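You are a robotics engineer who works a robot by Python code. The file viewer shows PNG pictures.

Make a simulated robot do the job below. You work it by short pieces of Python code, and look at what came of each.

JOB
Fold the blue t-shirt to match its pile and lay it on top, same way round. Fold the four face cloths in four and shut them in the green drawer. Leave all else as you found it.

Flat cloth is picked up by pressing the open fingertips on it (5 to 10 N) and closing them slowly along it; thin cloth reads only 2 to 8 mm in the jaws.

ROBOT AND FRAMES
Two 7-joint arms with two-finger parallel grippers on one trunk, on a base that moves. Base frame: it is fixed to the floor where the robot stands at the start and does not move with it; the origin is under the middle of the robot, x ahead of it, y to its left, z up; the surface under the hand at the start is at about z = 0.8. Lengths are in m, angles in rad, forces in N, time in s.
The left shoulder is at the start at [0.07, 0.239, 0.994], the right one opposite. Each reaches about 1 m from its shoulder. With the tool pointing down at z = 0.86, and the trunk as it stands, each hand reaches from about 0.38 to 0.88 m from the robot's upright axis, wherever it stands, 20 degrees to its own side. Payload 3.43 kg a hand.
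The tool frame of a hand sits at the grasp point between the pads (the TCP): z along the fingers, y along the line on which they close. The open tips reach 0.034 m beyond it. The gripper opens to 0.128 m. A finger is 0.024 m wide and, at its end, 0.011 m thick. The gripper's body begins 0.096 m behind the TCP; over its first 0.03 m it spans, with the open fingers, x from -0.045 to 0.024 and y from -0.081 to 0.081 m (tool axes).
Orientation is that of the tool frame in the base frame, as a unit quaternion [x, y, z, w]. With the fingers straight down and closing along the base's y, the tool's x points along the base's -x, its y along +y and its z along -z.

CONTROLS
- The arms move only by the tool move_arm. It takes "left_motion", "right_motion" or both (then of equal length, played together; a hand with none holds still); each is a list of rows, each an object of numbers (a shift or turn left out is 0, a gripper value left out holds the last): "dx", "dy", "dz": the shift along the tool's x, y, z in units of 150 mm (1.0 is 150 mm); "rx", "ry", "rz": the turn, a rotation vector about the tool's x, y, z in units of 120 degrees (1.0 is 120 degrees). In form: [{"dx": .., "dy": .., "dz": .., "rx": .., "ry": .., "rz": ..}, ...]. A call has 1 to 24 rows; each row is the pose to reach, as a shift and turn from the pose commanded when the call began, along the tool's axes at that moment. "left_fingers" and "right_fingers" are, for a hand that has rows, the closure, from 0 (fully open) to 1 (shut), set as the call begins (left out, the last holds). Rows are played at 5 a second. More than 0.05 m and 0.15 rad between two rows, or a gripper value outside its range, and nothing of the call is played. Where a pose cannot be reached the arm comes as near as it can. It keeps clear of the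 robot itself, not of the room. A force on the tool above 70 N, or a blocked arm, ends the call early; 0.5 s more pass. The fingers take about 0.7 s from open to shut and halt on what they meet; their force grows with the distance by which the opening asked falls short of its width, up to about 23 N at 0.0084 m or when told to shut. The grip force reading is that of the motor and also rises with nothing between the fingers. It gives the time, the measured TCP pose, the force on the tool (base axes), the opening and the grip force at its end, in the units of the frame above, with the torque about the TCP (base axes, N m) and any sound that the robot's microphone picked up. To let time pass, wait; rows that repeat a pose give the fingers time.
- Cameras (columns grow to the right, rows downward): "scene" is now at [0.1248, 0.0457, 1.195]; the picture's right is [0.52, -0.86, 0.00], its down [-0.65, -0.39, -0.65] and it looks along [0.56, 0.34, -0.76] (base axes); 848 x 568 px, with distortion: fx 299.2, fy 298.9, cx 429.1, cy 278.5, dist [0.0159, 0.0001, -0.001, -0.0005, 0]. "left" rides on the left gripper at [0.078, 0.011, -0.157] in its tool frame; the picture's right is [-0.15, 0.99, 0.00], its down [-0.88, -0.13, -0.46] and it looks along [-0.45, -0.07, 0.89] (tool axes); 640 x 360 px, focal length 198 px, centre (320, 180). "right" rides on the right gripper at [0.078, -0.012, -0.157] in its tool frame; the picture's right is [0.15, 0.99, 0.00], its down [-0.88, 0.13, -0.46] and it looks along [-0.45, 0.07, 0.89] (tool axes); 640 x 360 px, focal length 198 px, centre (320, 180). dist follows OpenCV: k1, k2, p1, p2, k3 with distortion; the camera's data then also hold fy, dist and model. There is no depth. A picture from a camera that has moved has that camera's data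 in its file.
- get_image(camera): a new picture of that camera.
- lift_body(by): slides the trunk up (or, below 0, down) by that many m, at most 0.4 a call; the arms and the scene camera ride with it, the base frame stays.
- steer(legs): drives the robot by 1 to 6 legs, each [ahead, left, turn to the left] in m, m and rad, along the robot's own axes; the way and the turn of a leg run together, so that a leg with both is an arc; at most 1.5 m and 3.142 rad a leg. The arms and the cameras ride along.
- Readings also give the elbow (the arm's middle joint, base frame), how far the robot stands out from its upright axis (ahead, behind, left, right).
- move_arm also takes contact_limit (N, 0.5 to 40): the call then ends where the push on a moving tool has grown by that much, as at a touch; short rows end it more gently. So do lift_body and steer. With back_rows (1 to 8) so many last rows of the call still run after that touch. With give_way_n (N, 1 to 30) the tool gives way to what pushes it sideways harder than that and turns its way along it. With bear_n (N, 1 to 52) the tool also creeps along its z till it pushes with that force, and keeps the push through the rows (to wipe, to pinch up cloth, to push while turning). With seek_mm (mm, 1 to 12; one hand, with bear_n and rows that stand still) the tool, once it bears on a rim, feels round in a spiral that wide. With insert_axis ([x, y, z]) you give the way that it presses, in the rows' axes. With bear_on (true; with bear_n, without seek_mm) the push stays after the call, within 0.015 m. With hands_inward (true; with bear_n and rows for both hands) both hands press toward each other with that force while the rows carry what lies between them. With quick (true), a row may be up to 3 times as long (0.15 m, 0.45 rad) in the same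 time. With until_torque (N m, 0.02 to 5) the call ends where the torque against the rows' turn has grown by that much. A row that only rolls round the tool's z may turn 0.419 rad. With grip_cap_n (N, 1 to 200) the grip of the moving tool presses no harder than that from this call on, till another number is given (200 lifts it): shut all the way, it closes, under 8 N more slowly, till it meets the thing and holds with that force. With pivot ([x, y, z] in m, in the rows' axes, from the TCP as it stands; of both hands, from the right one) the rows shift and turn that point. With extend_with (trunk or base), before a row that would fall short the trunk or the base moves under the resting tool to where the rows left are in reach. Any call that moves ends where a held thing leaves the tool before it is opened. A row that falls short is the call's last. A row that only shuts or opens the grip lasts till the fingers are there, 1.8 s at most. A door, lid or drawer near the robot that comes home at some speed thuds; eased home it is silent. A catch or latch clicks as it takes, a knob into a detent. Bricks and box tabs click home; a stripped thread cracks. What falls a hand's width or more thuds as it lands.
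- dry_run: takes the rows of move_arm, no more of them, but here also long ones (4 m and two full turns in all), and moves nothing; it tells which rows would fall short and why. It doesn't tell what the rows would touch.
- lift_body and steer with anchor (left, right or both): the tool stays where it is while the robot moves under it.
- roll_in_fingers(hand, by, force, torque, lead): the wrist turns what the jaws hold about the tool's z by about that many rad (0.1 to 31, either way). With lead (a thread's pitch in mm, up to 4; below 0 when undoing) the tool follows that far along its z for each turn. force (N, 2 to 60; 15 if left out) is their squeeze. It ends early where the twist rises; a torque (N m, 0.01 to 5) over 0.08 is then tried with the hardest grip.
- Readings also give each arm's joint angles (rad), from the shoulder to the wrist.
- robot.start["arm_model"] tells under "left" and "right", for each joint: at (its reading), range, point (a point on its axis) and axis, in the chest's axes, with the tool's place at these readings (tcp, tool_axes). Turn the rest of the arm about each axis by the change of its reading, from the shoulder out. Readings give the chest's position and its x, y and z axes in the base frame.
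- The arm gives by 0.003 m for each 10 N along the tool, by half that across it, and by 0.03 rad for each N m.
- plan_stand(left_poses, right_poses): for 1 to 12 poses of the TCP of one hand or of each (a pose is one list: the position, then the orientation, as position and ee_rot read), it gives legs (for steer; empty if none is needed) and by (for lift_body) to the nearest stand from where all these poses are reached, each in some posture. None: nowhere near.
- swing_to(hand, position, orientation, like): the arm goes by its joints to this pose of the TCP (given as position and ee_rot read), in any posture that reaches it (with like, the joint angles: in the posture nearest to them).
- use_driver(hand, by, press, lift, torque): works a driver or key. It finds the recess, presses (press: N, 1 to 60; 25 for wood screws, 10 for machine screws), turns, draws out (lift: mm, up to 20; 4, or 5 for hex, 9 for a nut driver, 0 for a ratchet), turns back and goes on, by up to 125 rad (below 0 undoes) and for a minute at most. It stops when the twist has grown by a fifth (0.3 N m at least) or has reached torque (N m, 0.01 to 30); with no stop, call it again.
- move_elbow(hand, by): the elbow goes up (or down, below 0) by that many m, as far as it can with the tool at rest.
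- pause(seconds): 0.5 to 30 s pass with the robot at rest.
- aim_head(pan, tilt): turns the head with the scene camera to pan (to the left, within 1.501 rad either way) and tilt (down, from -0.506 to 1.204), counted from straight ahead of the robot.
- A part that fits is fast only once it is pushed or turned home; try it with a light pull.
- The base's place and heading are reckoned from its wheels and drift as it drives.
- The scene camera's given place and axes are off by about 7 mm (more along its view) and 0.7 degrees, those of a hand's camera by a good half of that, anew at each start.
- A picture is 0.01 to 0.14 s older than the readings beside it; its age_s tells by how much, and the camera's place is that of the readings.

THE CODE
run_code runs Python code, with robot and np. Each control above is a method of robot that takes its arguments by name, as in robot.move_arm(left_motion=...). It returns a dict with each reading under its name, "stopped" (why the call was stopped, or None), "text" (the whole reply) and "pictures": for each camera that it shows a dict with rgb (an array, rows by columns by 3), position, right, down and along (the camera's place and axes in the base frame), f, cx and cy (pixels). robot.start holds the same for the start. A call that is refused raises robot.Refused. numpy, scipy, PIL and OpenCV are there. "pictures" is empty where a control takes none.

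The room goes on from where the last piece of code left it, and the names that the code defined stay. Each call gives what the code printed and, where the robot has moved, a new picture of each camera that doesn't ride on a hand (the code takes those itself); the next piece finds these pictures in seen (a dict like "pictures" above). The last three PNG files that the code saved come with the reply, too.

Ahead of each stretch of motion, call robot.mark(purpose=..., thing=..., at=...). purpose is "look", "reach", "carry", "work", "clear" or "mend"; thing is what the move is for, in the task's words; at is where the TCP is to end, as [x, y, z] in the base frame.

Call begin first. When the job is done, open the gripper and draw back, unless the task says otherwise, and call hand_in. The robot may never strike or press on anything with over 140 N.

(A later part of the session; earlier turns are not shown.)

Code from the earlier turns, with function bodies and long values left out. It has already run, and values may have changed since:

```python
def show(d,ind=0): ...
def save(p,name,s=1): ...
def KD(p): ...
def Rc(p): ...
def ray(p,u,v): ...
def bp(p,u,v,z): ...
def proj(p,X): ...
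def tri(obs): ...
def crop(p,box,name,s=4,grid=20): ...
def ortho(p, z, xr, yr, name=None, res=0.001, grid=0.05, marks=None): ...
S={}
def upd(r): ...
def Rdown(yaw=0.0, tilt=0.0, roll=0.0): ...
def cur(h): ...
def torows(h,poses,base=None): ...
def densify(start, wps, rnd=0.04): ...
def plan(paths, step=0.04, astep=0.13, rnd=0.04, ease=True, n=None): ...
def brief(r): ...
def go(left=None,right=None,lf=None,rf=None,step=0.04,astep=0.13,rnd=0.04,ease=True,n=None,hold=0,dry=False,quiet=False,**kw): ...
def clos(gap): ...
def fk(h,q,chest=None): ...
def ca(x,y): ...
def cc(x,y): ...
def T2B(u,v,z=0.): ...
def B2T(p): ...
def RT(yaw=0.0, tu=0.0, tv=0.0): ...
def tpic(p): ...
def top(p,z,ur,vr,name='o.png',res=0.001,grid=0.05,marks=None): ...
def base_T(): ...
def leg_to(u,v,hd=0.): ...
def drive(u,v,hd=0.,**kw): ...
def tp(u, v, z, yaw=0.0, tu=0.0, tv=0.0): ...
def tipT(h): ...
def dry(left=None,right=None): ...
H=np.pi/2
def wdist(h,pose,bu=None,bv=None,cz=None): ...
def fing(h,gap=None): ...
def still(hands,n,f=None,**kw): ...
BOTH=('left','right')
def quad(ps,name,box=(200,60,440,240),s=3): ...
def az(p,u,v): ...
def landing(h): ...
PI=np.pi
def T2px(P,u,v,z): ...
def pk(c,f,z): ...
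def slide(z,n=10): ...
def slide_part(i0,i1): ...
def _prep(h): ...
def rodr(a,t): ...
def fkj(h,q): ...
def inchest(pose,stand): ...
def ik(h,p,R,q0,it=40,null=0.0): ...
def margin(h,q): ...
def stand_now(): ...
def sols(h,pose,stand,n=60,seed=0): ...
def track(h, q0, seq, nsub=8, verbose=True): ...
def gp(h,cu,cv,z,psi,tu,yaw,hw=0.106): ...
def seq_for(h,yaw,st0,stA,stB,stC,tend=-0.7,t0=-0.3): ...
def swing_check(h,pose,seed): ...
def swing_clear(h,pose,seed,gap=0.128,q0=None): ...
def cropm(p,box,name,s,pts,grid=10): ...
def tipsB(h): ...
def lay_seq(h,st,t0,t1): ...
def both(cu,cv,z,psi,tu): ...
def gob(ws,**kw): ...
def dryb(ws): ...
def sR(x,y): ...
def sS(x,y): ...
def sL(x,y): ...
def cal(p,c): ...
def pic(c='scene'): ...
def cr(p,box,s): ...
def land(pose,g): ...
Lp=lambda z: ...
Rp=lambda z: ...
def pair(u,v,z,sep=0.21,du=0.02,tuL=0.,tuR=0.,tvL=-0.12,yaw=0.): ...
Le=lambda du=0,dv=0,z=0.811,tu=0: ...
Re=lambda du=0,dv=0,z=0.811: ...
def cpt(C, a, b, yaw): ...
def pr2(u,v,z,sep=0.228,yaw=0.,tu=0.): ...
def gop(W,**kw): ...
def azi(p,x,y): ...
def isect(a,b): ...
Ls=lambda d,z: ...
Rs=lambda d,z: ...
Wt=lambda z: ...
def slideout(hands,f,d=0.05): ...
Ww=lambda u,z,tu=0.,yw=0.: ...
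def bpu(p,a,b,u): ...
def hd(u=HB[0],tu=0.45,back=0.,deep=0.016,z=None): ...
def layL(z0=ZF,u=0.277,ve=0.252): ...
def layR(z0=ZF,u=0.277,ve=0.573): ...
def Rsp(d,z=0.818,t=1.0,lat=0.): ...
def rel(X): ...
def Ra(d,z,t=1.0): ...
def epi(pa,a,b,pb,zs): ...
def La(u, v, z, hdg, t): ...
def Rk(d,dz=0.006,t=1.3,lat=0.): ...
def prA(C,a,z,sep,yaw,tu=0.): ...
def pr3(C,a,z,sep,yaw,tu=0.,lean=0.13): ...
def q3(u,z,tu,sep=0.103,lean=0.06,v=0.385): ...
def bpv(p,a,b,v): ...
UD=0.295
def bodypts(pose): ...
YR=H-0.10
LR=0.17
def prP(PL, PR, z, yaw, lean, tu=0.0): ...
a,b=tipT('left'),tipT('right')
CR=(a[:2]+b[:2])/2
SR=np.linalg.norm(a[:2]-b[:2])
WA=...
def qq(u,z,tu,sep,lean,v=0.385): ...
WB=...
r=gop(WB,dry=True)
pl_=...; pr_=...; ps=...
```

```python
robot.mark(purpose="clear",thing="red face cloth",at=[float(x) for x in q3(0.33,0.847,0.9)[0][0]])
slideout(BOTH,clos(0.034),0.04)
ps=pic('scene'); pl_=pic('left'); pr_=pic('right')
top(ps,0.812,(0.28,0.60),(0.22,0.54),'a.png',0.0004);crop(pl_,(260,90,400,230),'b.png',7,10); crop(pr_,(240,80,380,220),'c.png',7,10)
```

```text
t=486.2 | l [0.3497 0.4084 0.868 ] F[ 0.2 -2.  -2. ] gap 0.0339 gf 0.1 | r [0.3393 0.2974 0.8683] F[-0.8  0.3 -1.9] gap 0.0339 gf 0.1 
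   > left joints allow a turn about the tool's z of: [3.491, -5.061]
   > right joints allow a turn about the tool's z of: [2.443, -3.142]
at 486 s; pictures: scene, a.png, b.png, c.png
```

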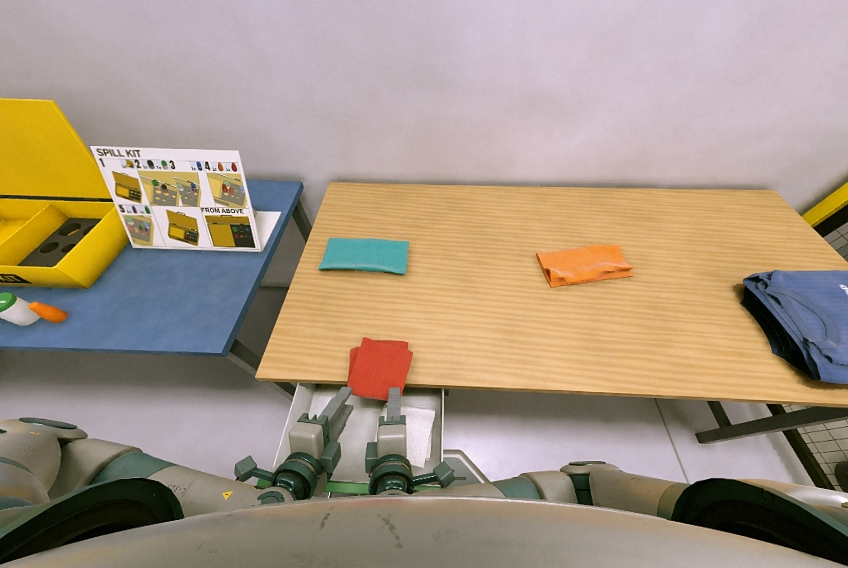

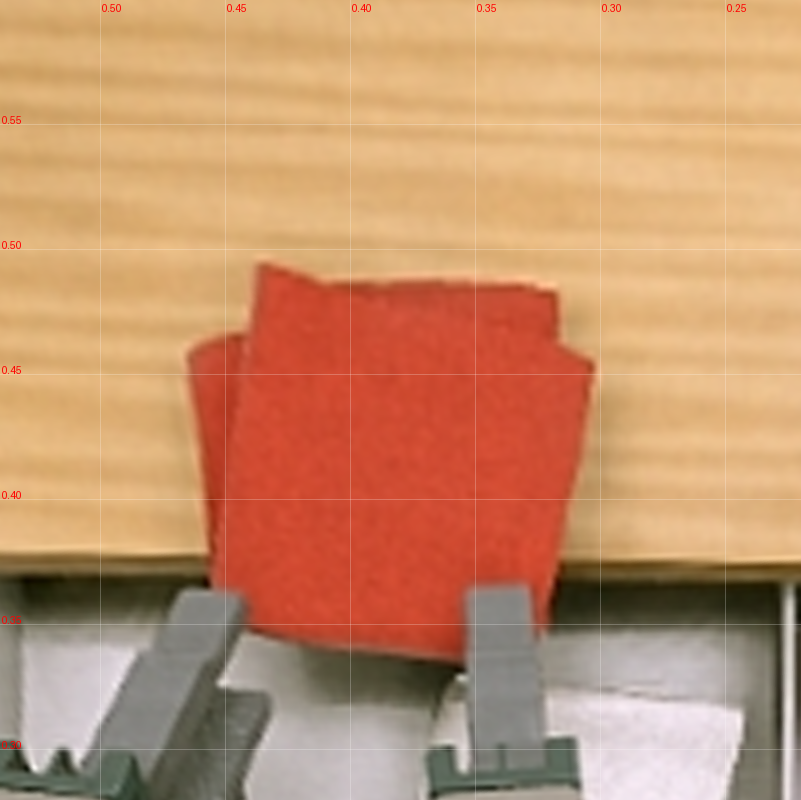

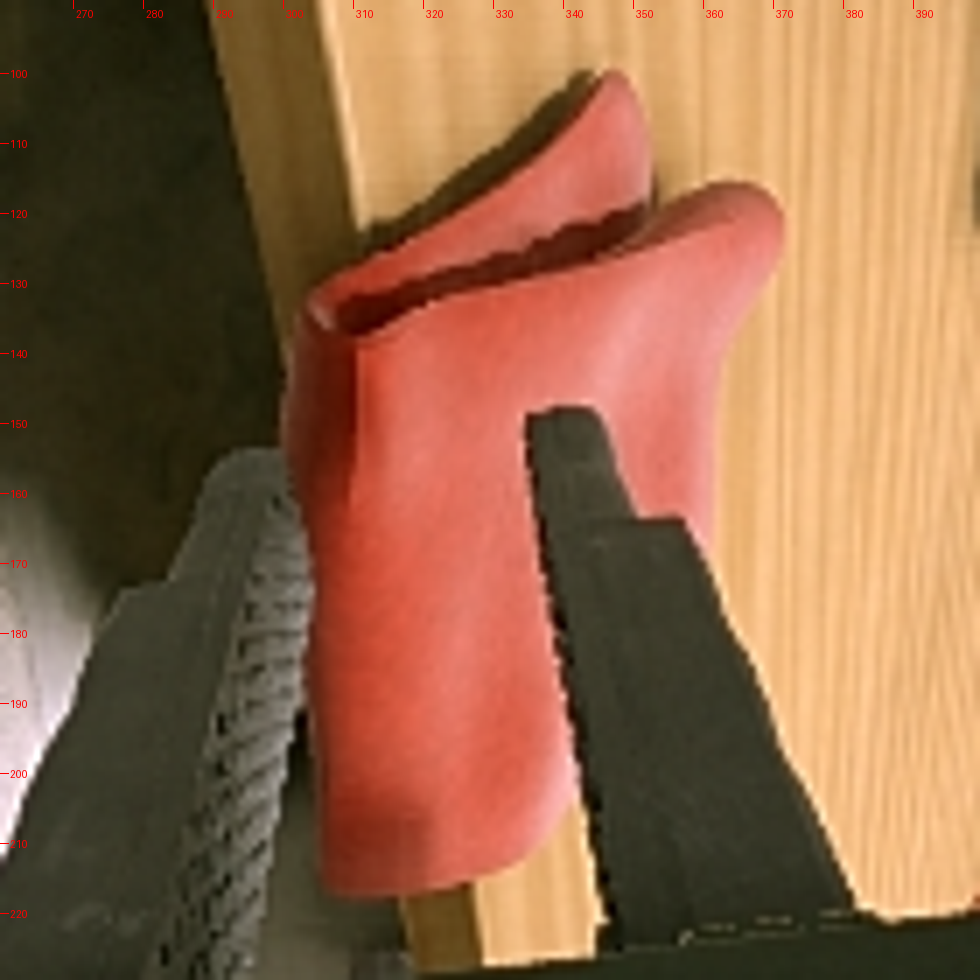

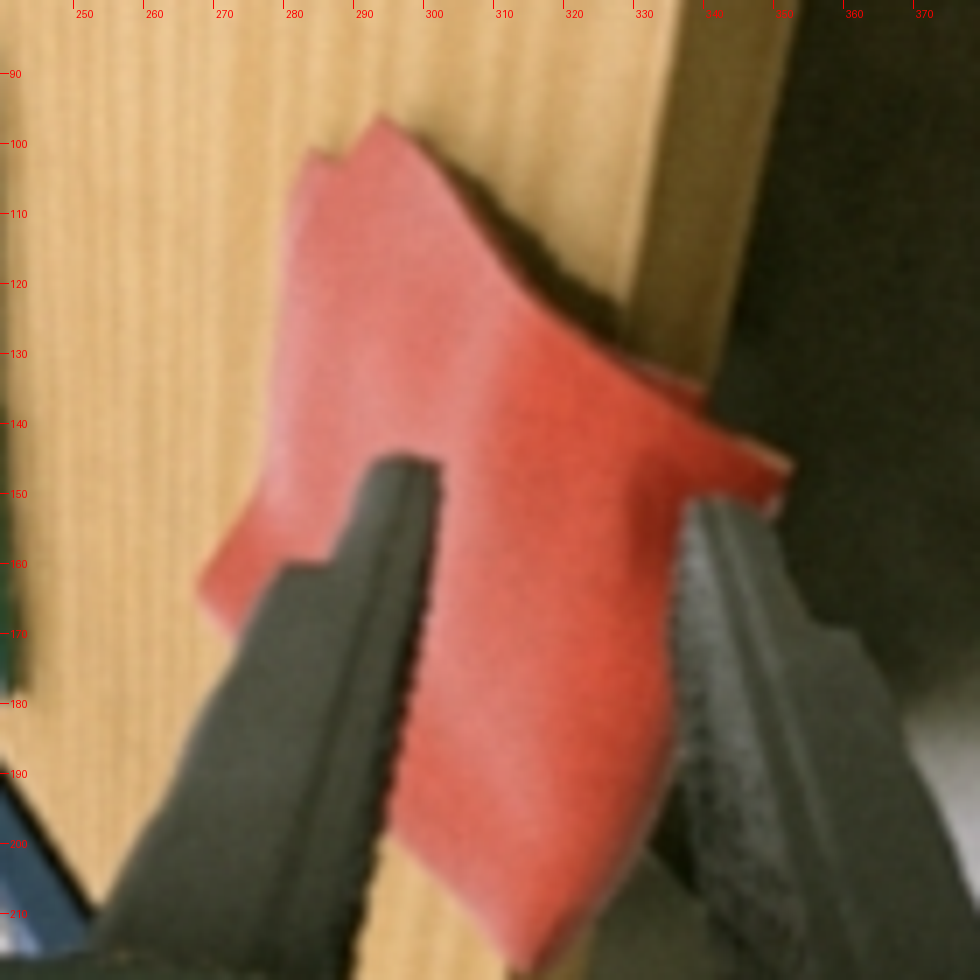

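```python
for nm,o in [('top far left',[(ps,363,337.5),(pl_,371,120),(pr_,268,164)])]:
    X,e=tri(o); print(nm,np.round(B2T(X),4),e)
print(np.round(bpv(pr_,353,146,0.327),3),np.round(bpv(pl_,303,132,0.456),3),np.round(bpv(pl_,305,217,0.327),3))
X,e=tri([(pr_,353,146),(pl_,305,217)]); print(np.round(B2T(X),4),e)
VG=0.39
def fg(u,z,t=1.1,v=VG,h=-0.05): return tp(u,v+(u-0.366)*np.tan(h),z,-H+h,t*np.cos(h),t*np.sin(h))
WL=[tp(0.325,0.43,0.845,-H,0.93,-0.08),fg(0.316,0.822,1.08),fg(0.318,0.806)]
CO=(0.763,-0.21); YO=0.19
WR=[tp(0.42,0.28,0.915,-3*H,0.72,0.15),tp(0.62,0.02,0.93,-3.9,0.25,0.0),tp(CO[0],CO[1],0.88,-PI+YO)]
r=go(left=WL,right=WR,dry=True)
G=fg(0.366,0.806)
WC=[tp(0.355,0.41,0.84,-H+0.1,0.82,0.2),tp(0.32,0.52,0.875,-0.8,0.3,0.55),tp(UD,0.63,0.88,-0.15,0.03,0.72),tp(UD,0.672,0.86,0,0,0.76),tp(UD,0.672,0.795,0,0,0.82)]
WD=[tp(UD,0.575,0.785,0,0,0.9),tp(UD,0.535,0.755,0,0,0.9),tp(UD,0.505,0.70,0,0,0.82),tp(UD,0.46,0.666,0,0,0.72)]
r=go(left=WL+[G]+WC,right=WR+[WR[-1]]*6,dry=True)
r=go(left=WL+[G]+WC+WD,right=WR+[WR[-1]]*10,dry=True)
```

```text
top far left [0.4848 0.4288 0.8318] [0.0029, 0.0004, 0.0027]
[0.334 0.327 0.799] [0.358 0.456 0.807] [0.338 0.327 0.794]
[0.3371 0.329  0.7955] [0.0001, 0.0001]
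dry 20 rows: right hand would fall short: row 20 (row 20: joint 7 at its end (1 is at the shoulder); short by 0.016 m and 0.052 rad; another posture of the arm reaches the last pose; with extend_with the robot looks for a place from which the rows are in reach)
dry 38 rows: right hand would fall short: row 13, 14, 15, 16, 17, 18, 19, 20, 21, 22, 23, 24 (row 13: joint 7 at its end (1 is at the shoulder); short by 0.018 m and 0.07 rad; another posture of the arm reaches the last pose; with extend_with the robot looks for a place from which the rows are in reach)
dry 44 rows: right hand would fall short: row 12, 13, 14, 15, 16, 17, 18, 19, 20, 21, 22, 23, 24 (row 12: joint 7 at its end (1 is at the shoulder); short by 0.016 m and 0.052 rad; another posture of the arm reaches the last pose; with extend_with the robot looks for a place from which the rows are in reach)
at 486 s; pictures: scene
```

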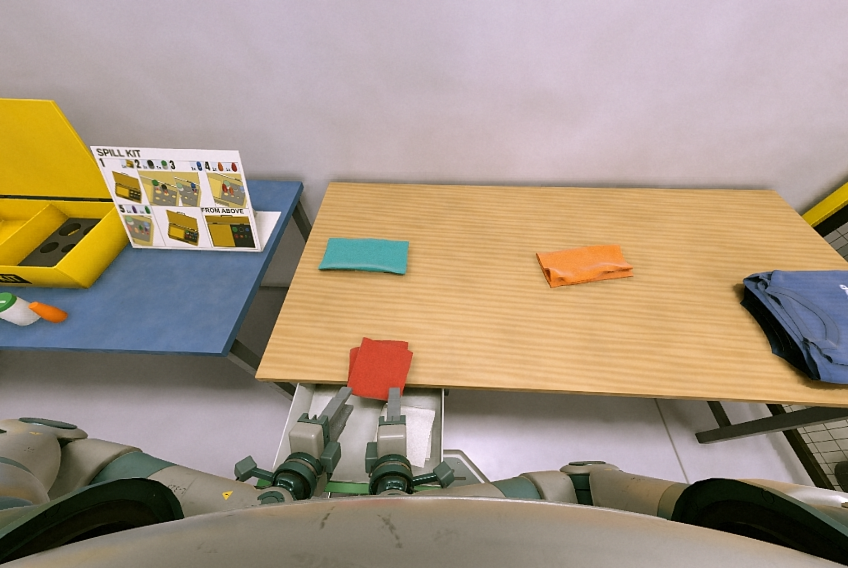

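```python
WR=[tp(0.42,0.28,0.915,-3*H,0.72,0.15),tp(0.62,0.02,0.93,-5.4,0.25,0.0),tp(CO[0],CO[1],0.88,-2*PI+YO)]
r=go(left=WL,right=WR,dry=True)
if 'every row' in r['text']:
    robot.mark(purpose="reach",thing="red face cloth",at=[float(x) for x in G[0]])
    go(left=WL,right=WR,lf=clos(0.06))
    ps=pic('scene'); pl_=pic('left'); pr_=pic('right')
    crop(ps,(325,330,435,435),'a.png',8,10);crop(pl_,(240,70,400,220),'b.png',6,10); top(pr_,0.806,(0.62,0.90),(-0.40,-0.02),'c.png',0.0004)
```

```text
dry 20 rows: every row is in reach
t=491.6 | l [0.3262 0.3628 0.8212] F[ 0.2 -1.8 -1.6] gap 0.0600 gf 0.1 | r [ 0.7387 -0.2848  0.9132] F[-0.6  0.2 -0.5] gap 0.0339 gf 0.0 
   > left joints allow a turn about the tool's z of: [3.316, -2.967]
   > right joints allow a turn about the tool's z of: [3.84, -2.967]
at 492 s; pictures: scene, a.png, b.png, c.png
```

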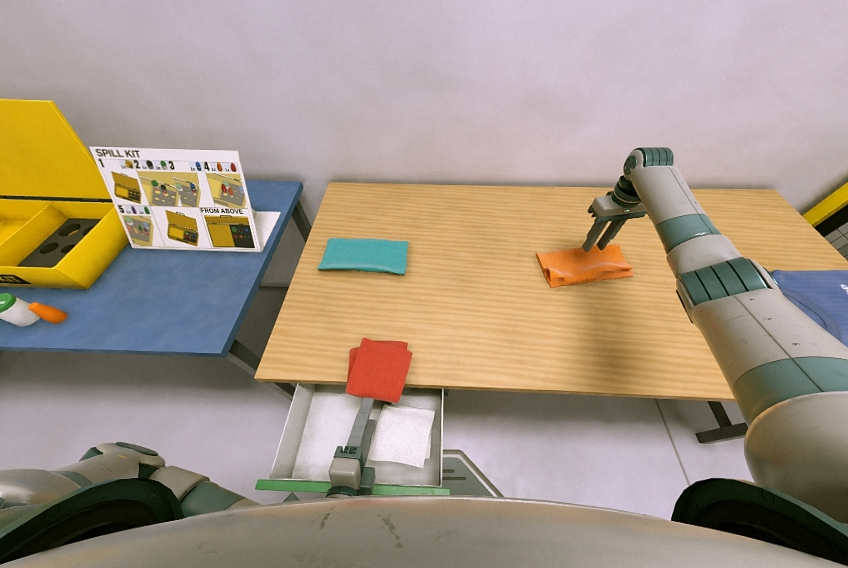

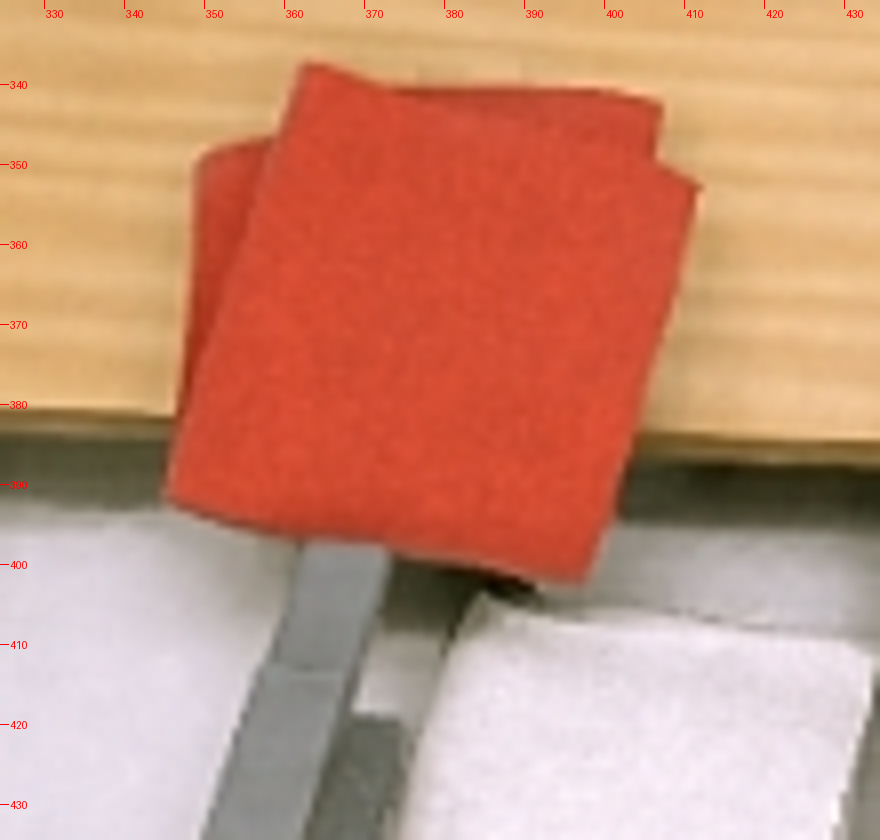

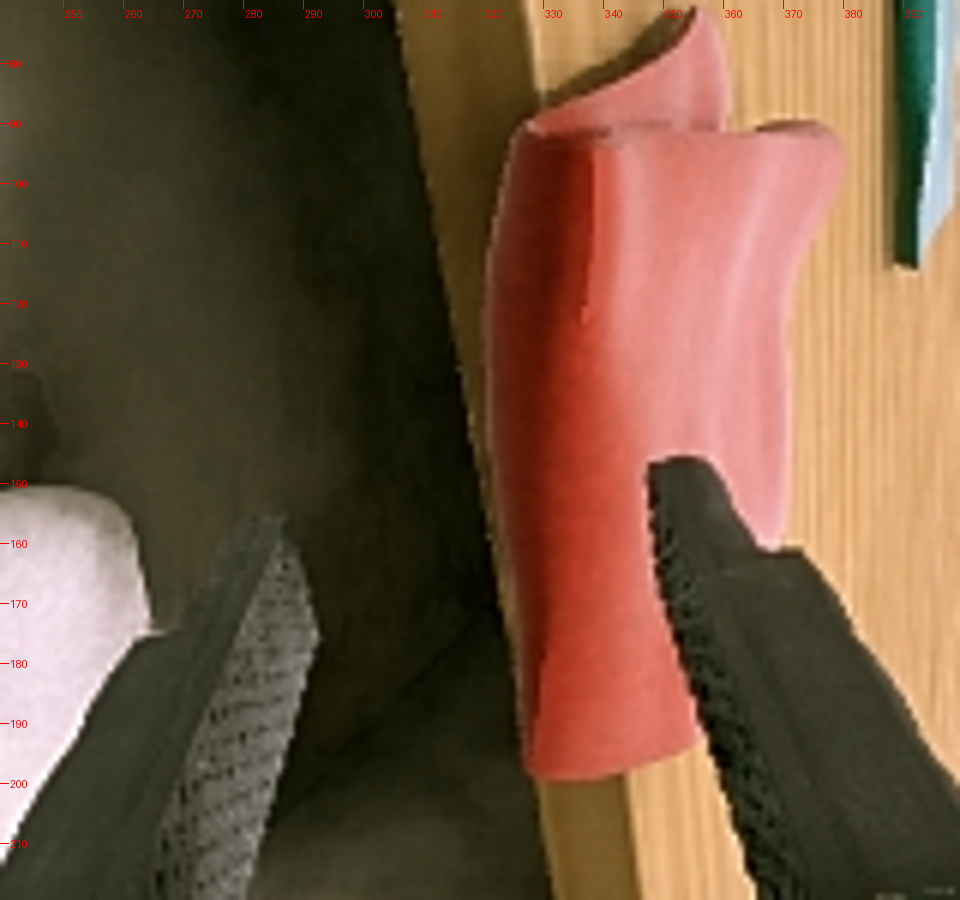

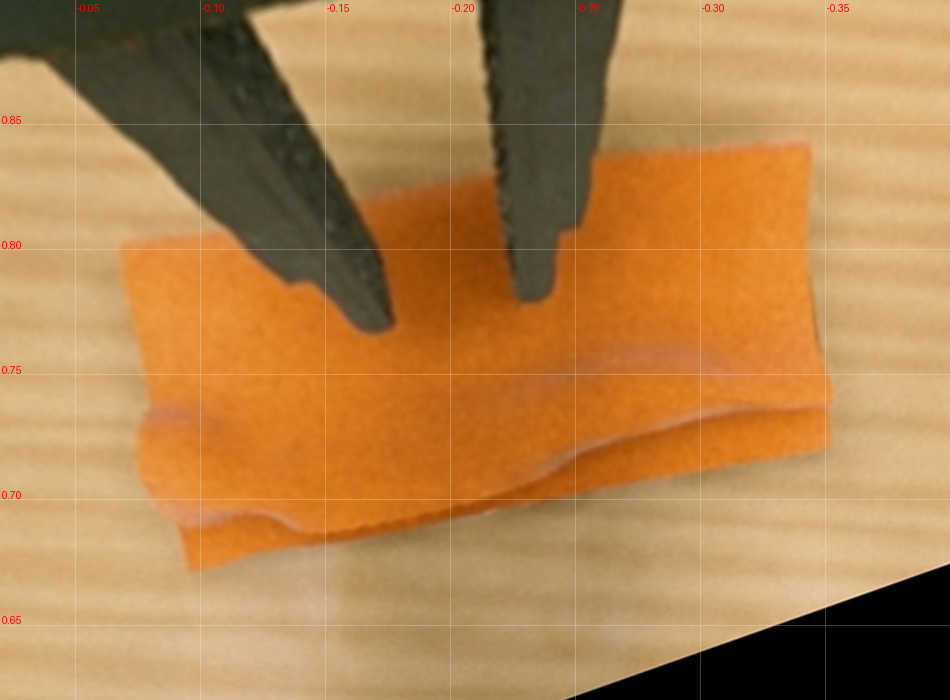

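```python
go(left=[fg(0.335,0.812),fg(0.371,0.811)],step=0.02,rnd=0.01)
pl_=pic('left'); crop(pl_,(240,60,400,220),'a.png',5,10)
still(['left'],5,f=1.0,grip_cap_n=200)
ps=pic('scene'); pl_=pic('left')
crop(ps,(325,330,435,435),'b.png',8,10);crop(pl_,(240,60,400,220),'c.png',5,10)
```

```text
t=493.0 | l [0.3777 0.3561 0.8266] F[-0.7 -1.4 -2.5] gap 0.0600 gf 0.1 | r [ 0.7386 -0.2848  0.9133] F[-0.6  0.  -0.1] gap 0.0339 gf 0.1 
   > left joints allow a turn about the tool's z of: [3.491, -4.887]
t=494.5 | l [0.3776 0.356  0.8269] F[ 0.6 -1.8 -1.1] gap 0.0096 gf 22.8 | r [ 0.7387 -0.2849  0.9133] F[-0.5  0.1 -0.4] gap 0.0339 gf 0.1 
   > left joints allow a turn about the tool's z of: [3.491, -4.887]
at 495 s; pictures: scene, a.png, b.png, c.png
```

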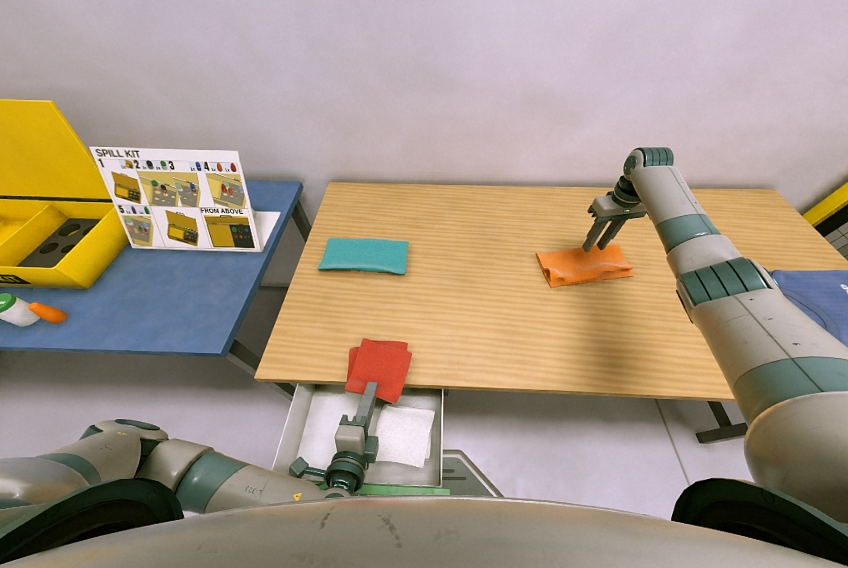

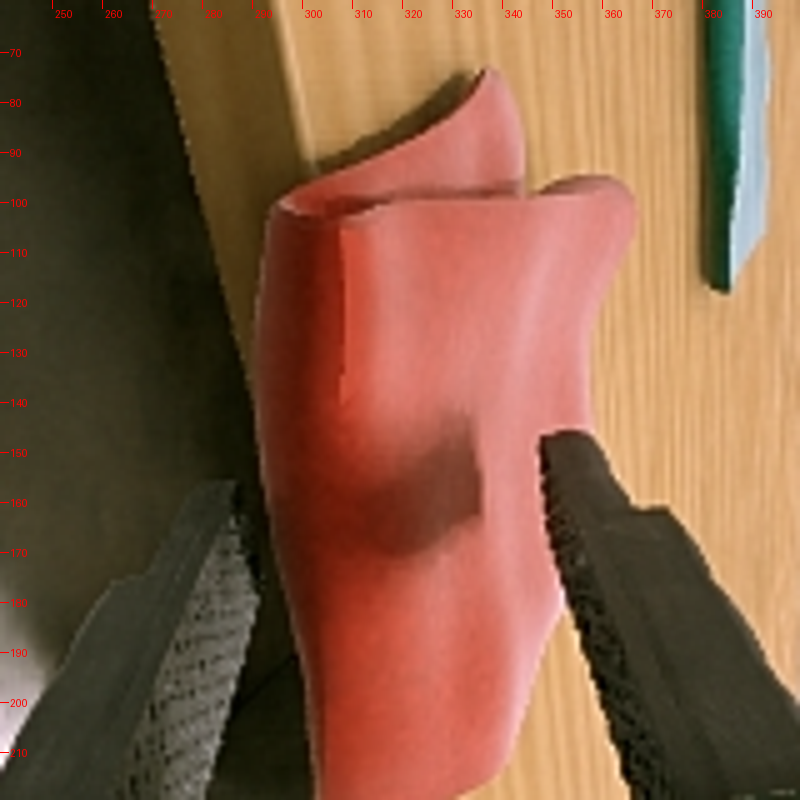

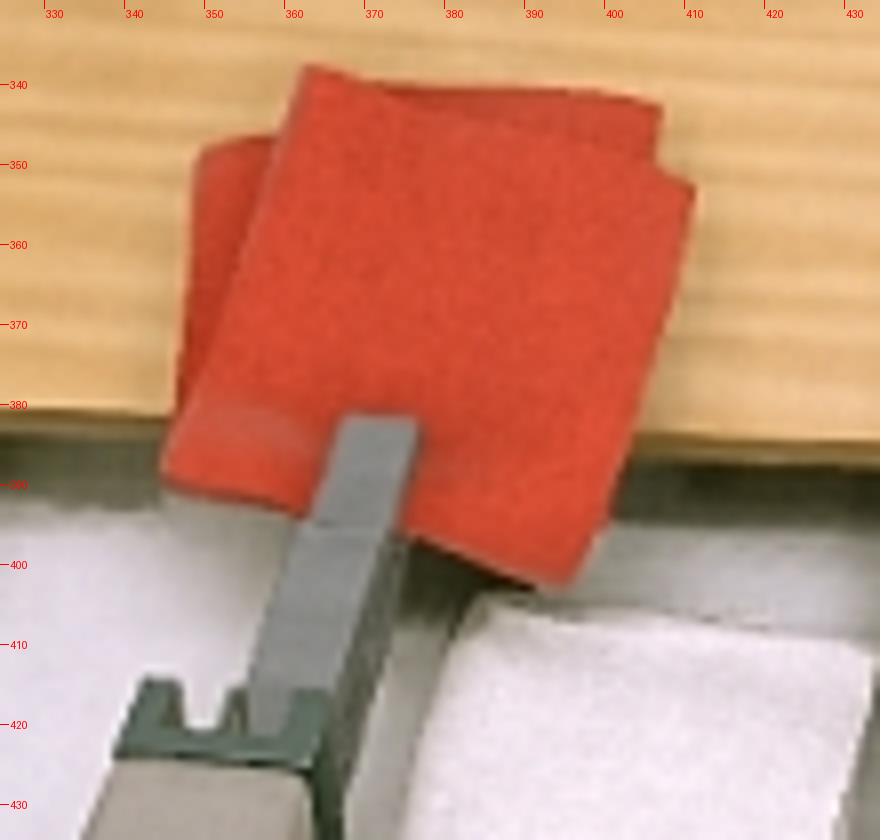

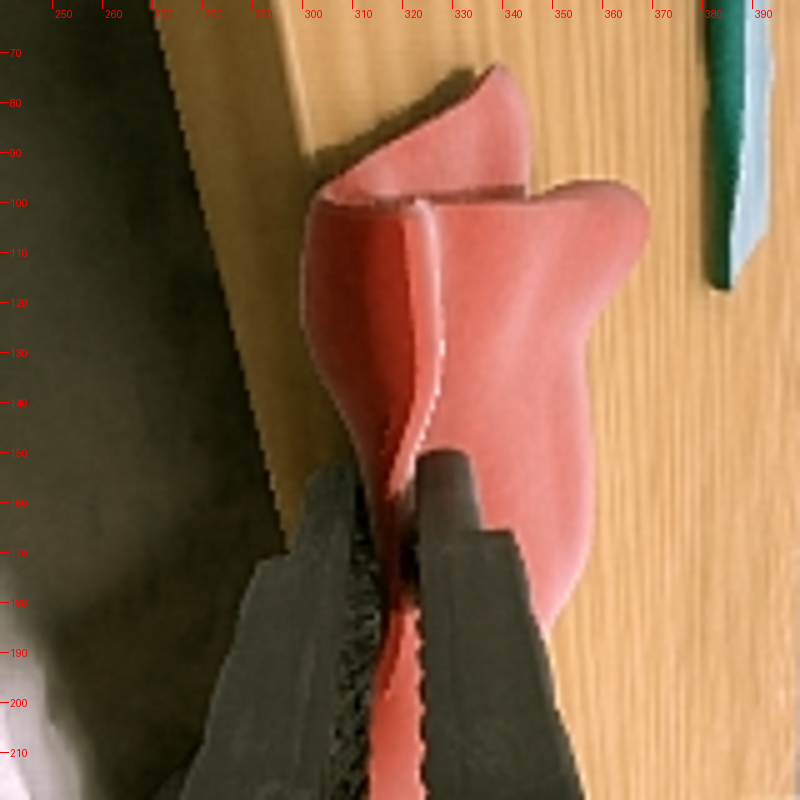

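```python
UD=0.292
WC=[tp(0.358,0.41,0.845,-H+0.1,0.82,0.2),tp(0.32,0.52,0.88,-0.8,0.3,0.55),tp(UD,0.63,0.885,-0.15,0.03,0.72),tp(UD,0.675,0.862,0,0,0.76),tp(UD,0.675,0.795,0,0,0.82)]
WD=[tp(UD,0.575,0.785,0,0,0.9),tp(UD,0.535,0.755,0,0,0.9),tp(UD,0.505,0.70,0,0,0.82),tp(UD,0.46,0.666,0,0,0.72)]
r=go(left=WC+WD,dry=True)
for w in WD[-2:]:
    P=bodypts(w); print(np.round(P[:8].min(0),3),np.round(P[:8].max(0),3),'cam',np.round(P[8:].min(0),3)); print(np.round(P[[0,4]],3))
if 'every row' in r['text']:
    robot.mark(purpose="carry",thing="red face cloth",at=[float(x) for x in WD[-1][0]])
    go(left=WC+WD[:1],step=0.033,rnd=0.03)
    ps=pic('scene'); pl_=pic('left')
    crop(ps,(220,360,400,500),'a.png',6,10);crop(pl_,(220,40,420,240),'b.png',5,10)
    print(B2T(S['left_elbow']),S['left_joint angles'])
```

```text
dry 24 rows: every row is in reach
[0.262 0.308 0.729] [0.337 0.465 0.892] cam [0.192 0.337 0.813]
[[0.337 0.355 0.729]
 [0.337 0.308 0.773]]
[0.262 0.271 0.71 ] [0.337 0.435 0.865] cam [0.192 0.308 0.792]
[[0.337 0.313 0.71 ]
 [0.337 0.271 0.758]]
t=499.3 | l [0.3453 0.5163 0.8061] F[ 1.8 -0.4 -0.5] gap 0.0090 gf 23.1 | r [ 0.7382 -0.2846  0.9132] F[-0.3  0.4 -0.1] gap 0.0339 gf 0.1 
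   > left joints allow a turn about the tool's z of: [3.142, 0.0]
[-0.0428  0.4269  0.95  ] [-0.4, -0.11, -0.276, 2.042, -1.11, -1.763, 0.021]
at 500 s; pictures: scene, a.png, b.png
```

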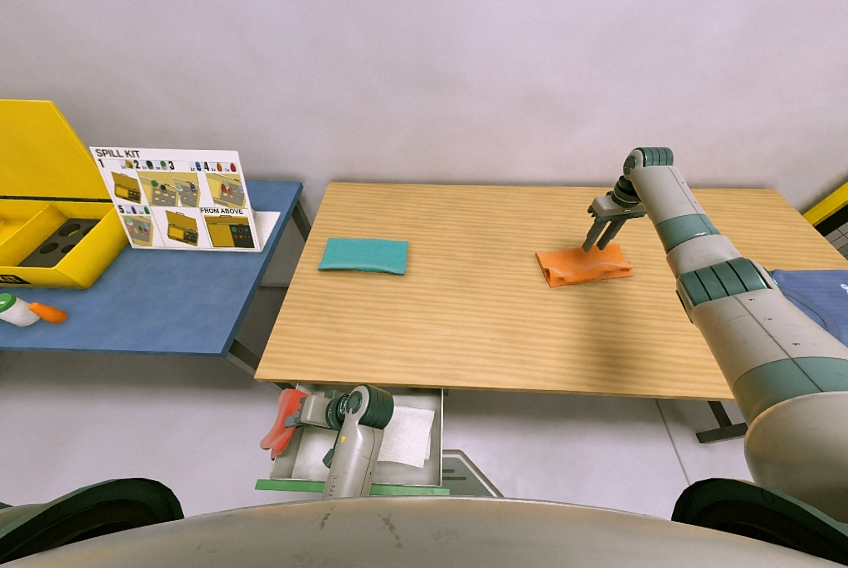

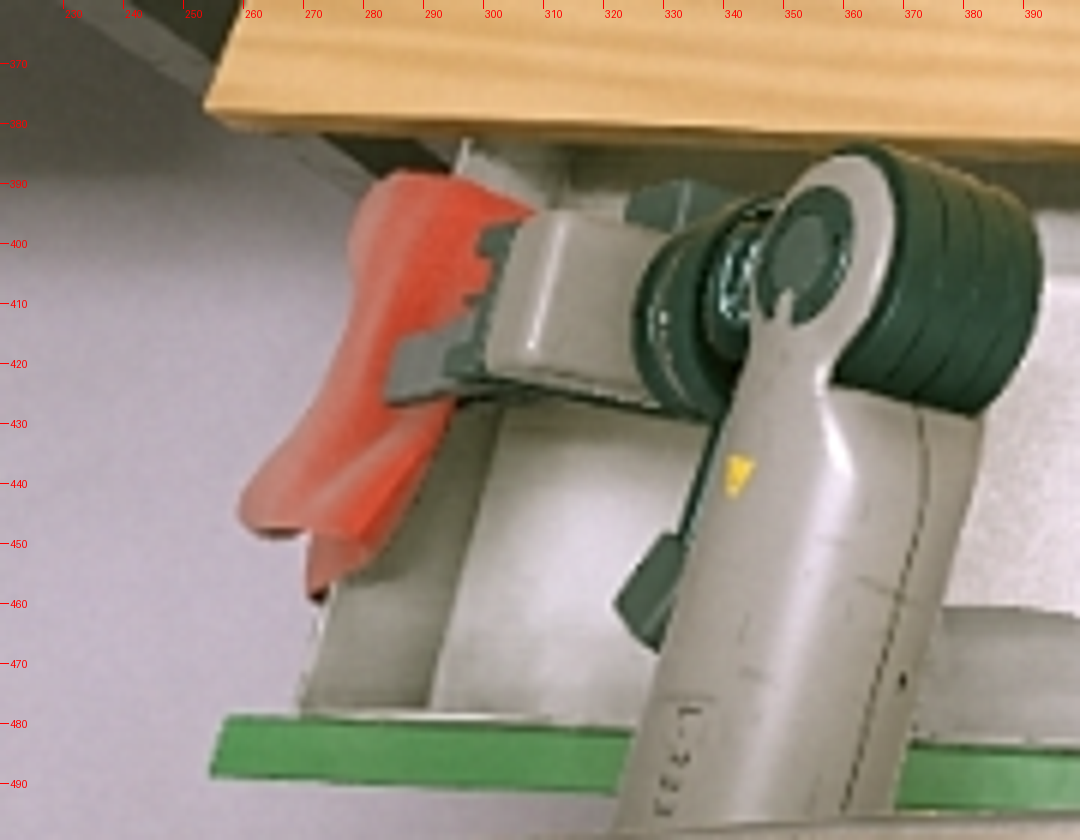

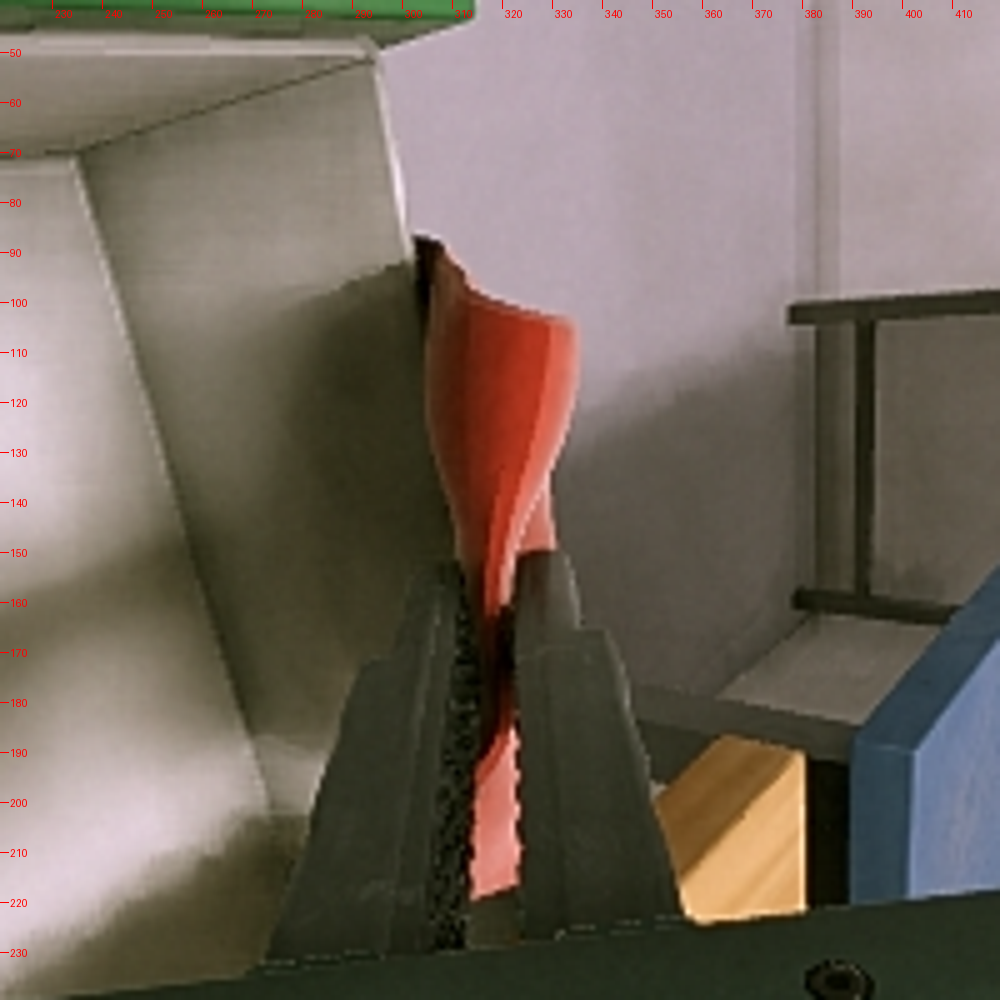

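```python
r=go(left=WD[1:],dry=True)
if 'every row' in r['text']:
    go(left=WD[1:],step=0.022,rnd=0.02)
    ps=pic('scene'); pl_=pic('left')
    crop(ps,(270,370,450,500),'a.png',6,10);crop(pl_,(220,40,420,240),'b.png',5,10)
    print(B2T(S['left_elbow']),S['left_joint angles'])
```

```text
dry 6 rows: every row is in reach
t=502.9 | l [0.3349 0.4062 0.6913] F[ 1.6 -1.  -0.1] gap 0.0087 gf 22.4 | r [ 0.7382 -0.2847  0.9131] F[-0.4  0.5  0. ] gap 0.0339 gf 0.1 
   > left joints allow a turn about the tool's z of: [3.665, 0.0]
[-0.0092  0.4222  0.942 ] [-0.314, -0.11, -0.459, 1.682, -0.901, -1.742, 0.4]
at 503 s; pictures: scene, a.png, b.png
```

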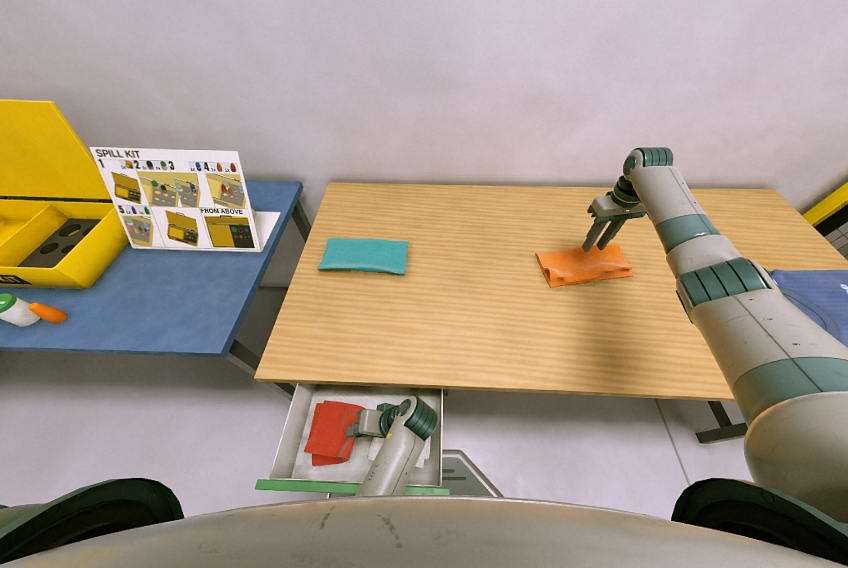

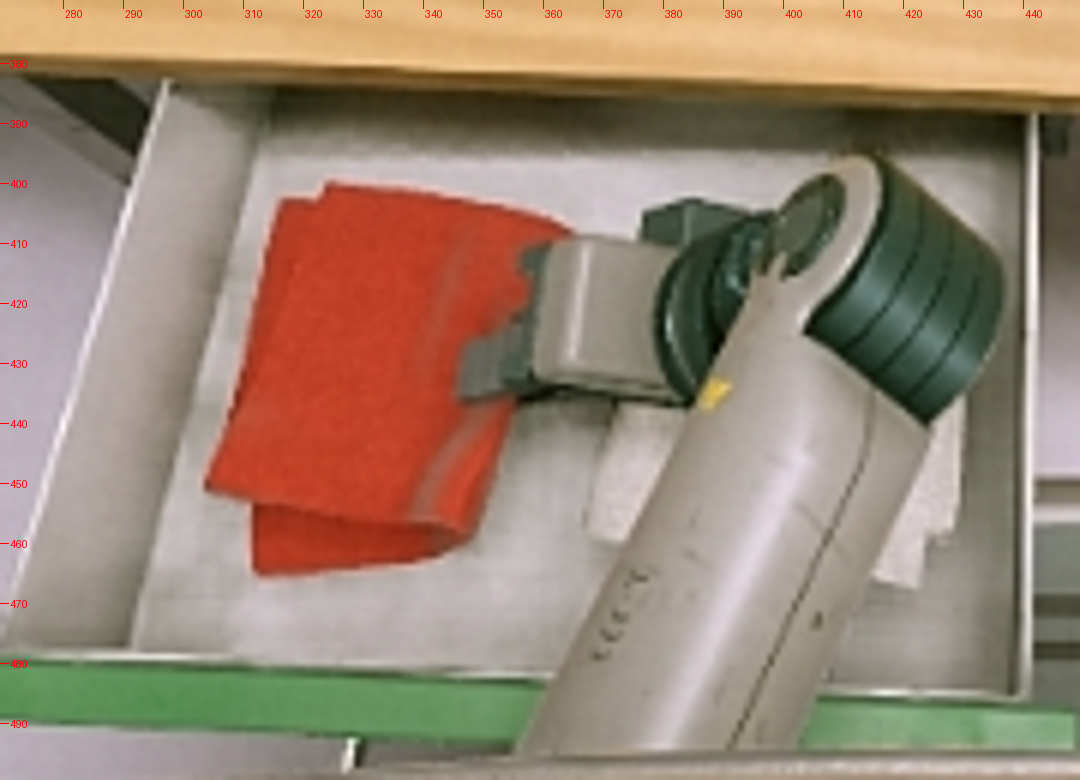

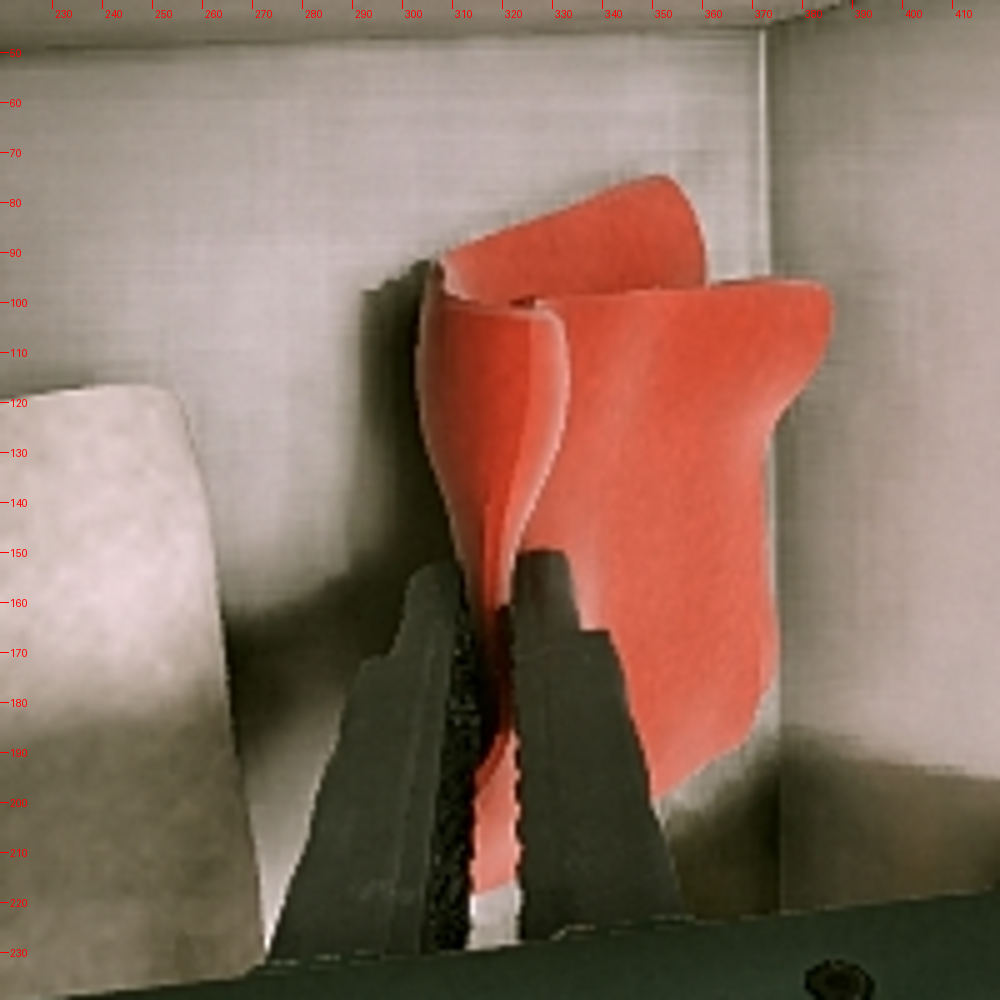

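```python
robot.mark(purpose="clear",thing="red face cloth",at=[float(x) for x in tp(UD,0.434,0.696,0,0,0.72)[0]])
slideout(['left'],clos(0.028),0.04)
ps=pic('scene'); pl_=pic('left')
crop(ps,(270,370,450,500),'a.png',6,10);crop(pl_,(220,40,420,240),'b.png',5,10); top(ps,0.652,(0.16,0.42),(0.36,0.62),'c.png',0.0004)
```

```text
t=504.6 | l [0.3325 0.38   0.7207] F[ 1.6 -1.6 -0.2] gap 0.0279 gf 0.1 | r [ 0.7382 -0.2848  0.9131] F[-0.5  0.5  0. ] gap 0.0339 gf 0.1 
   > left joints allow a turn about the tool's z of: [3.491, 0.0]
at 505 s; pictures: scene, a.png, b.png, c.png
```

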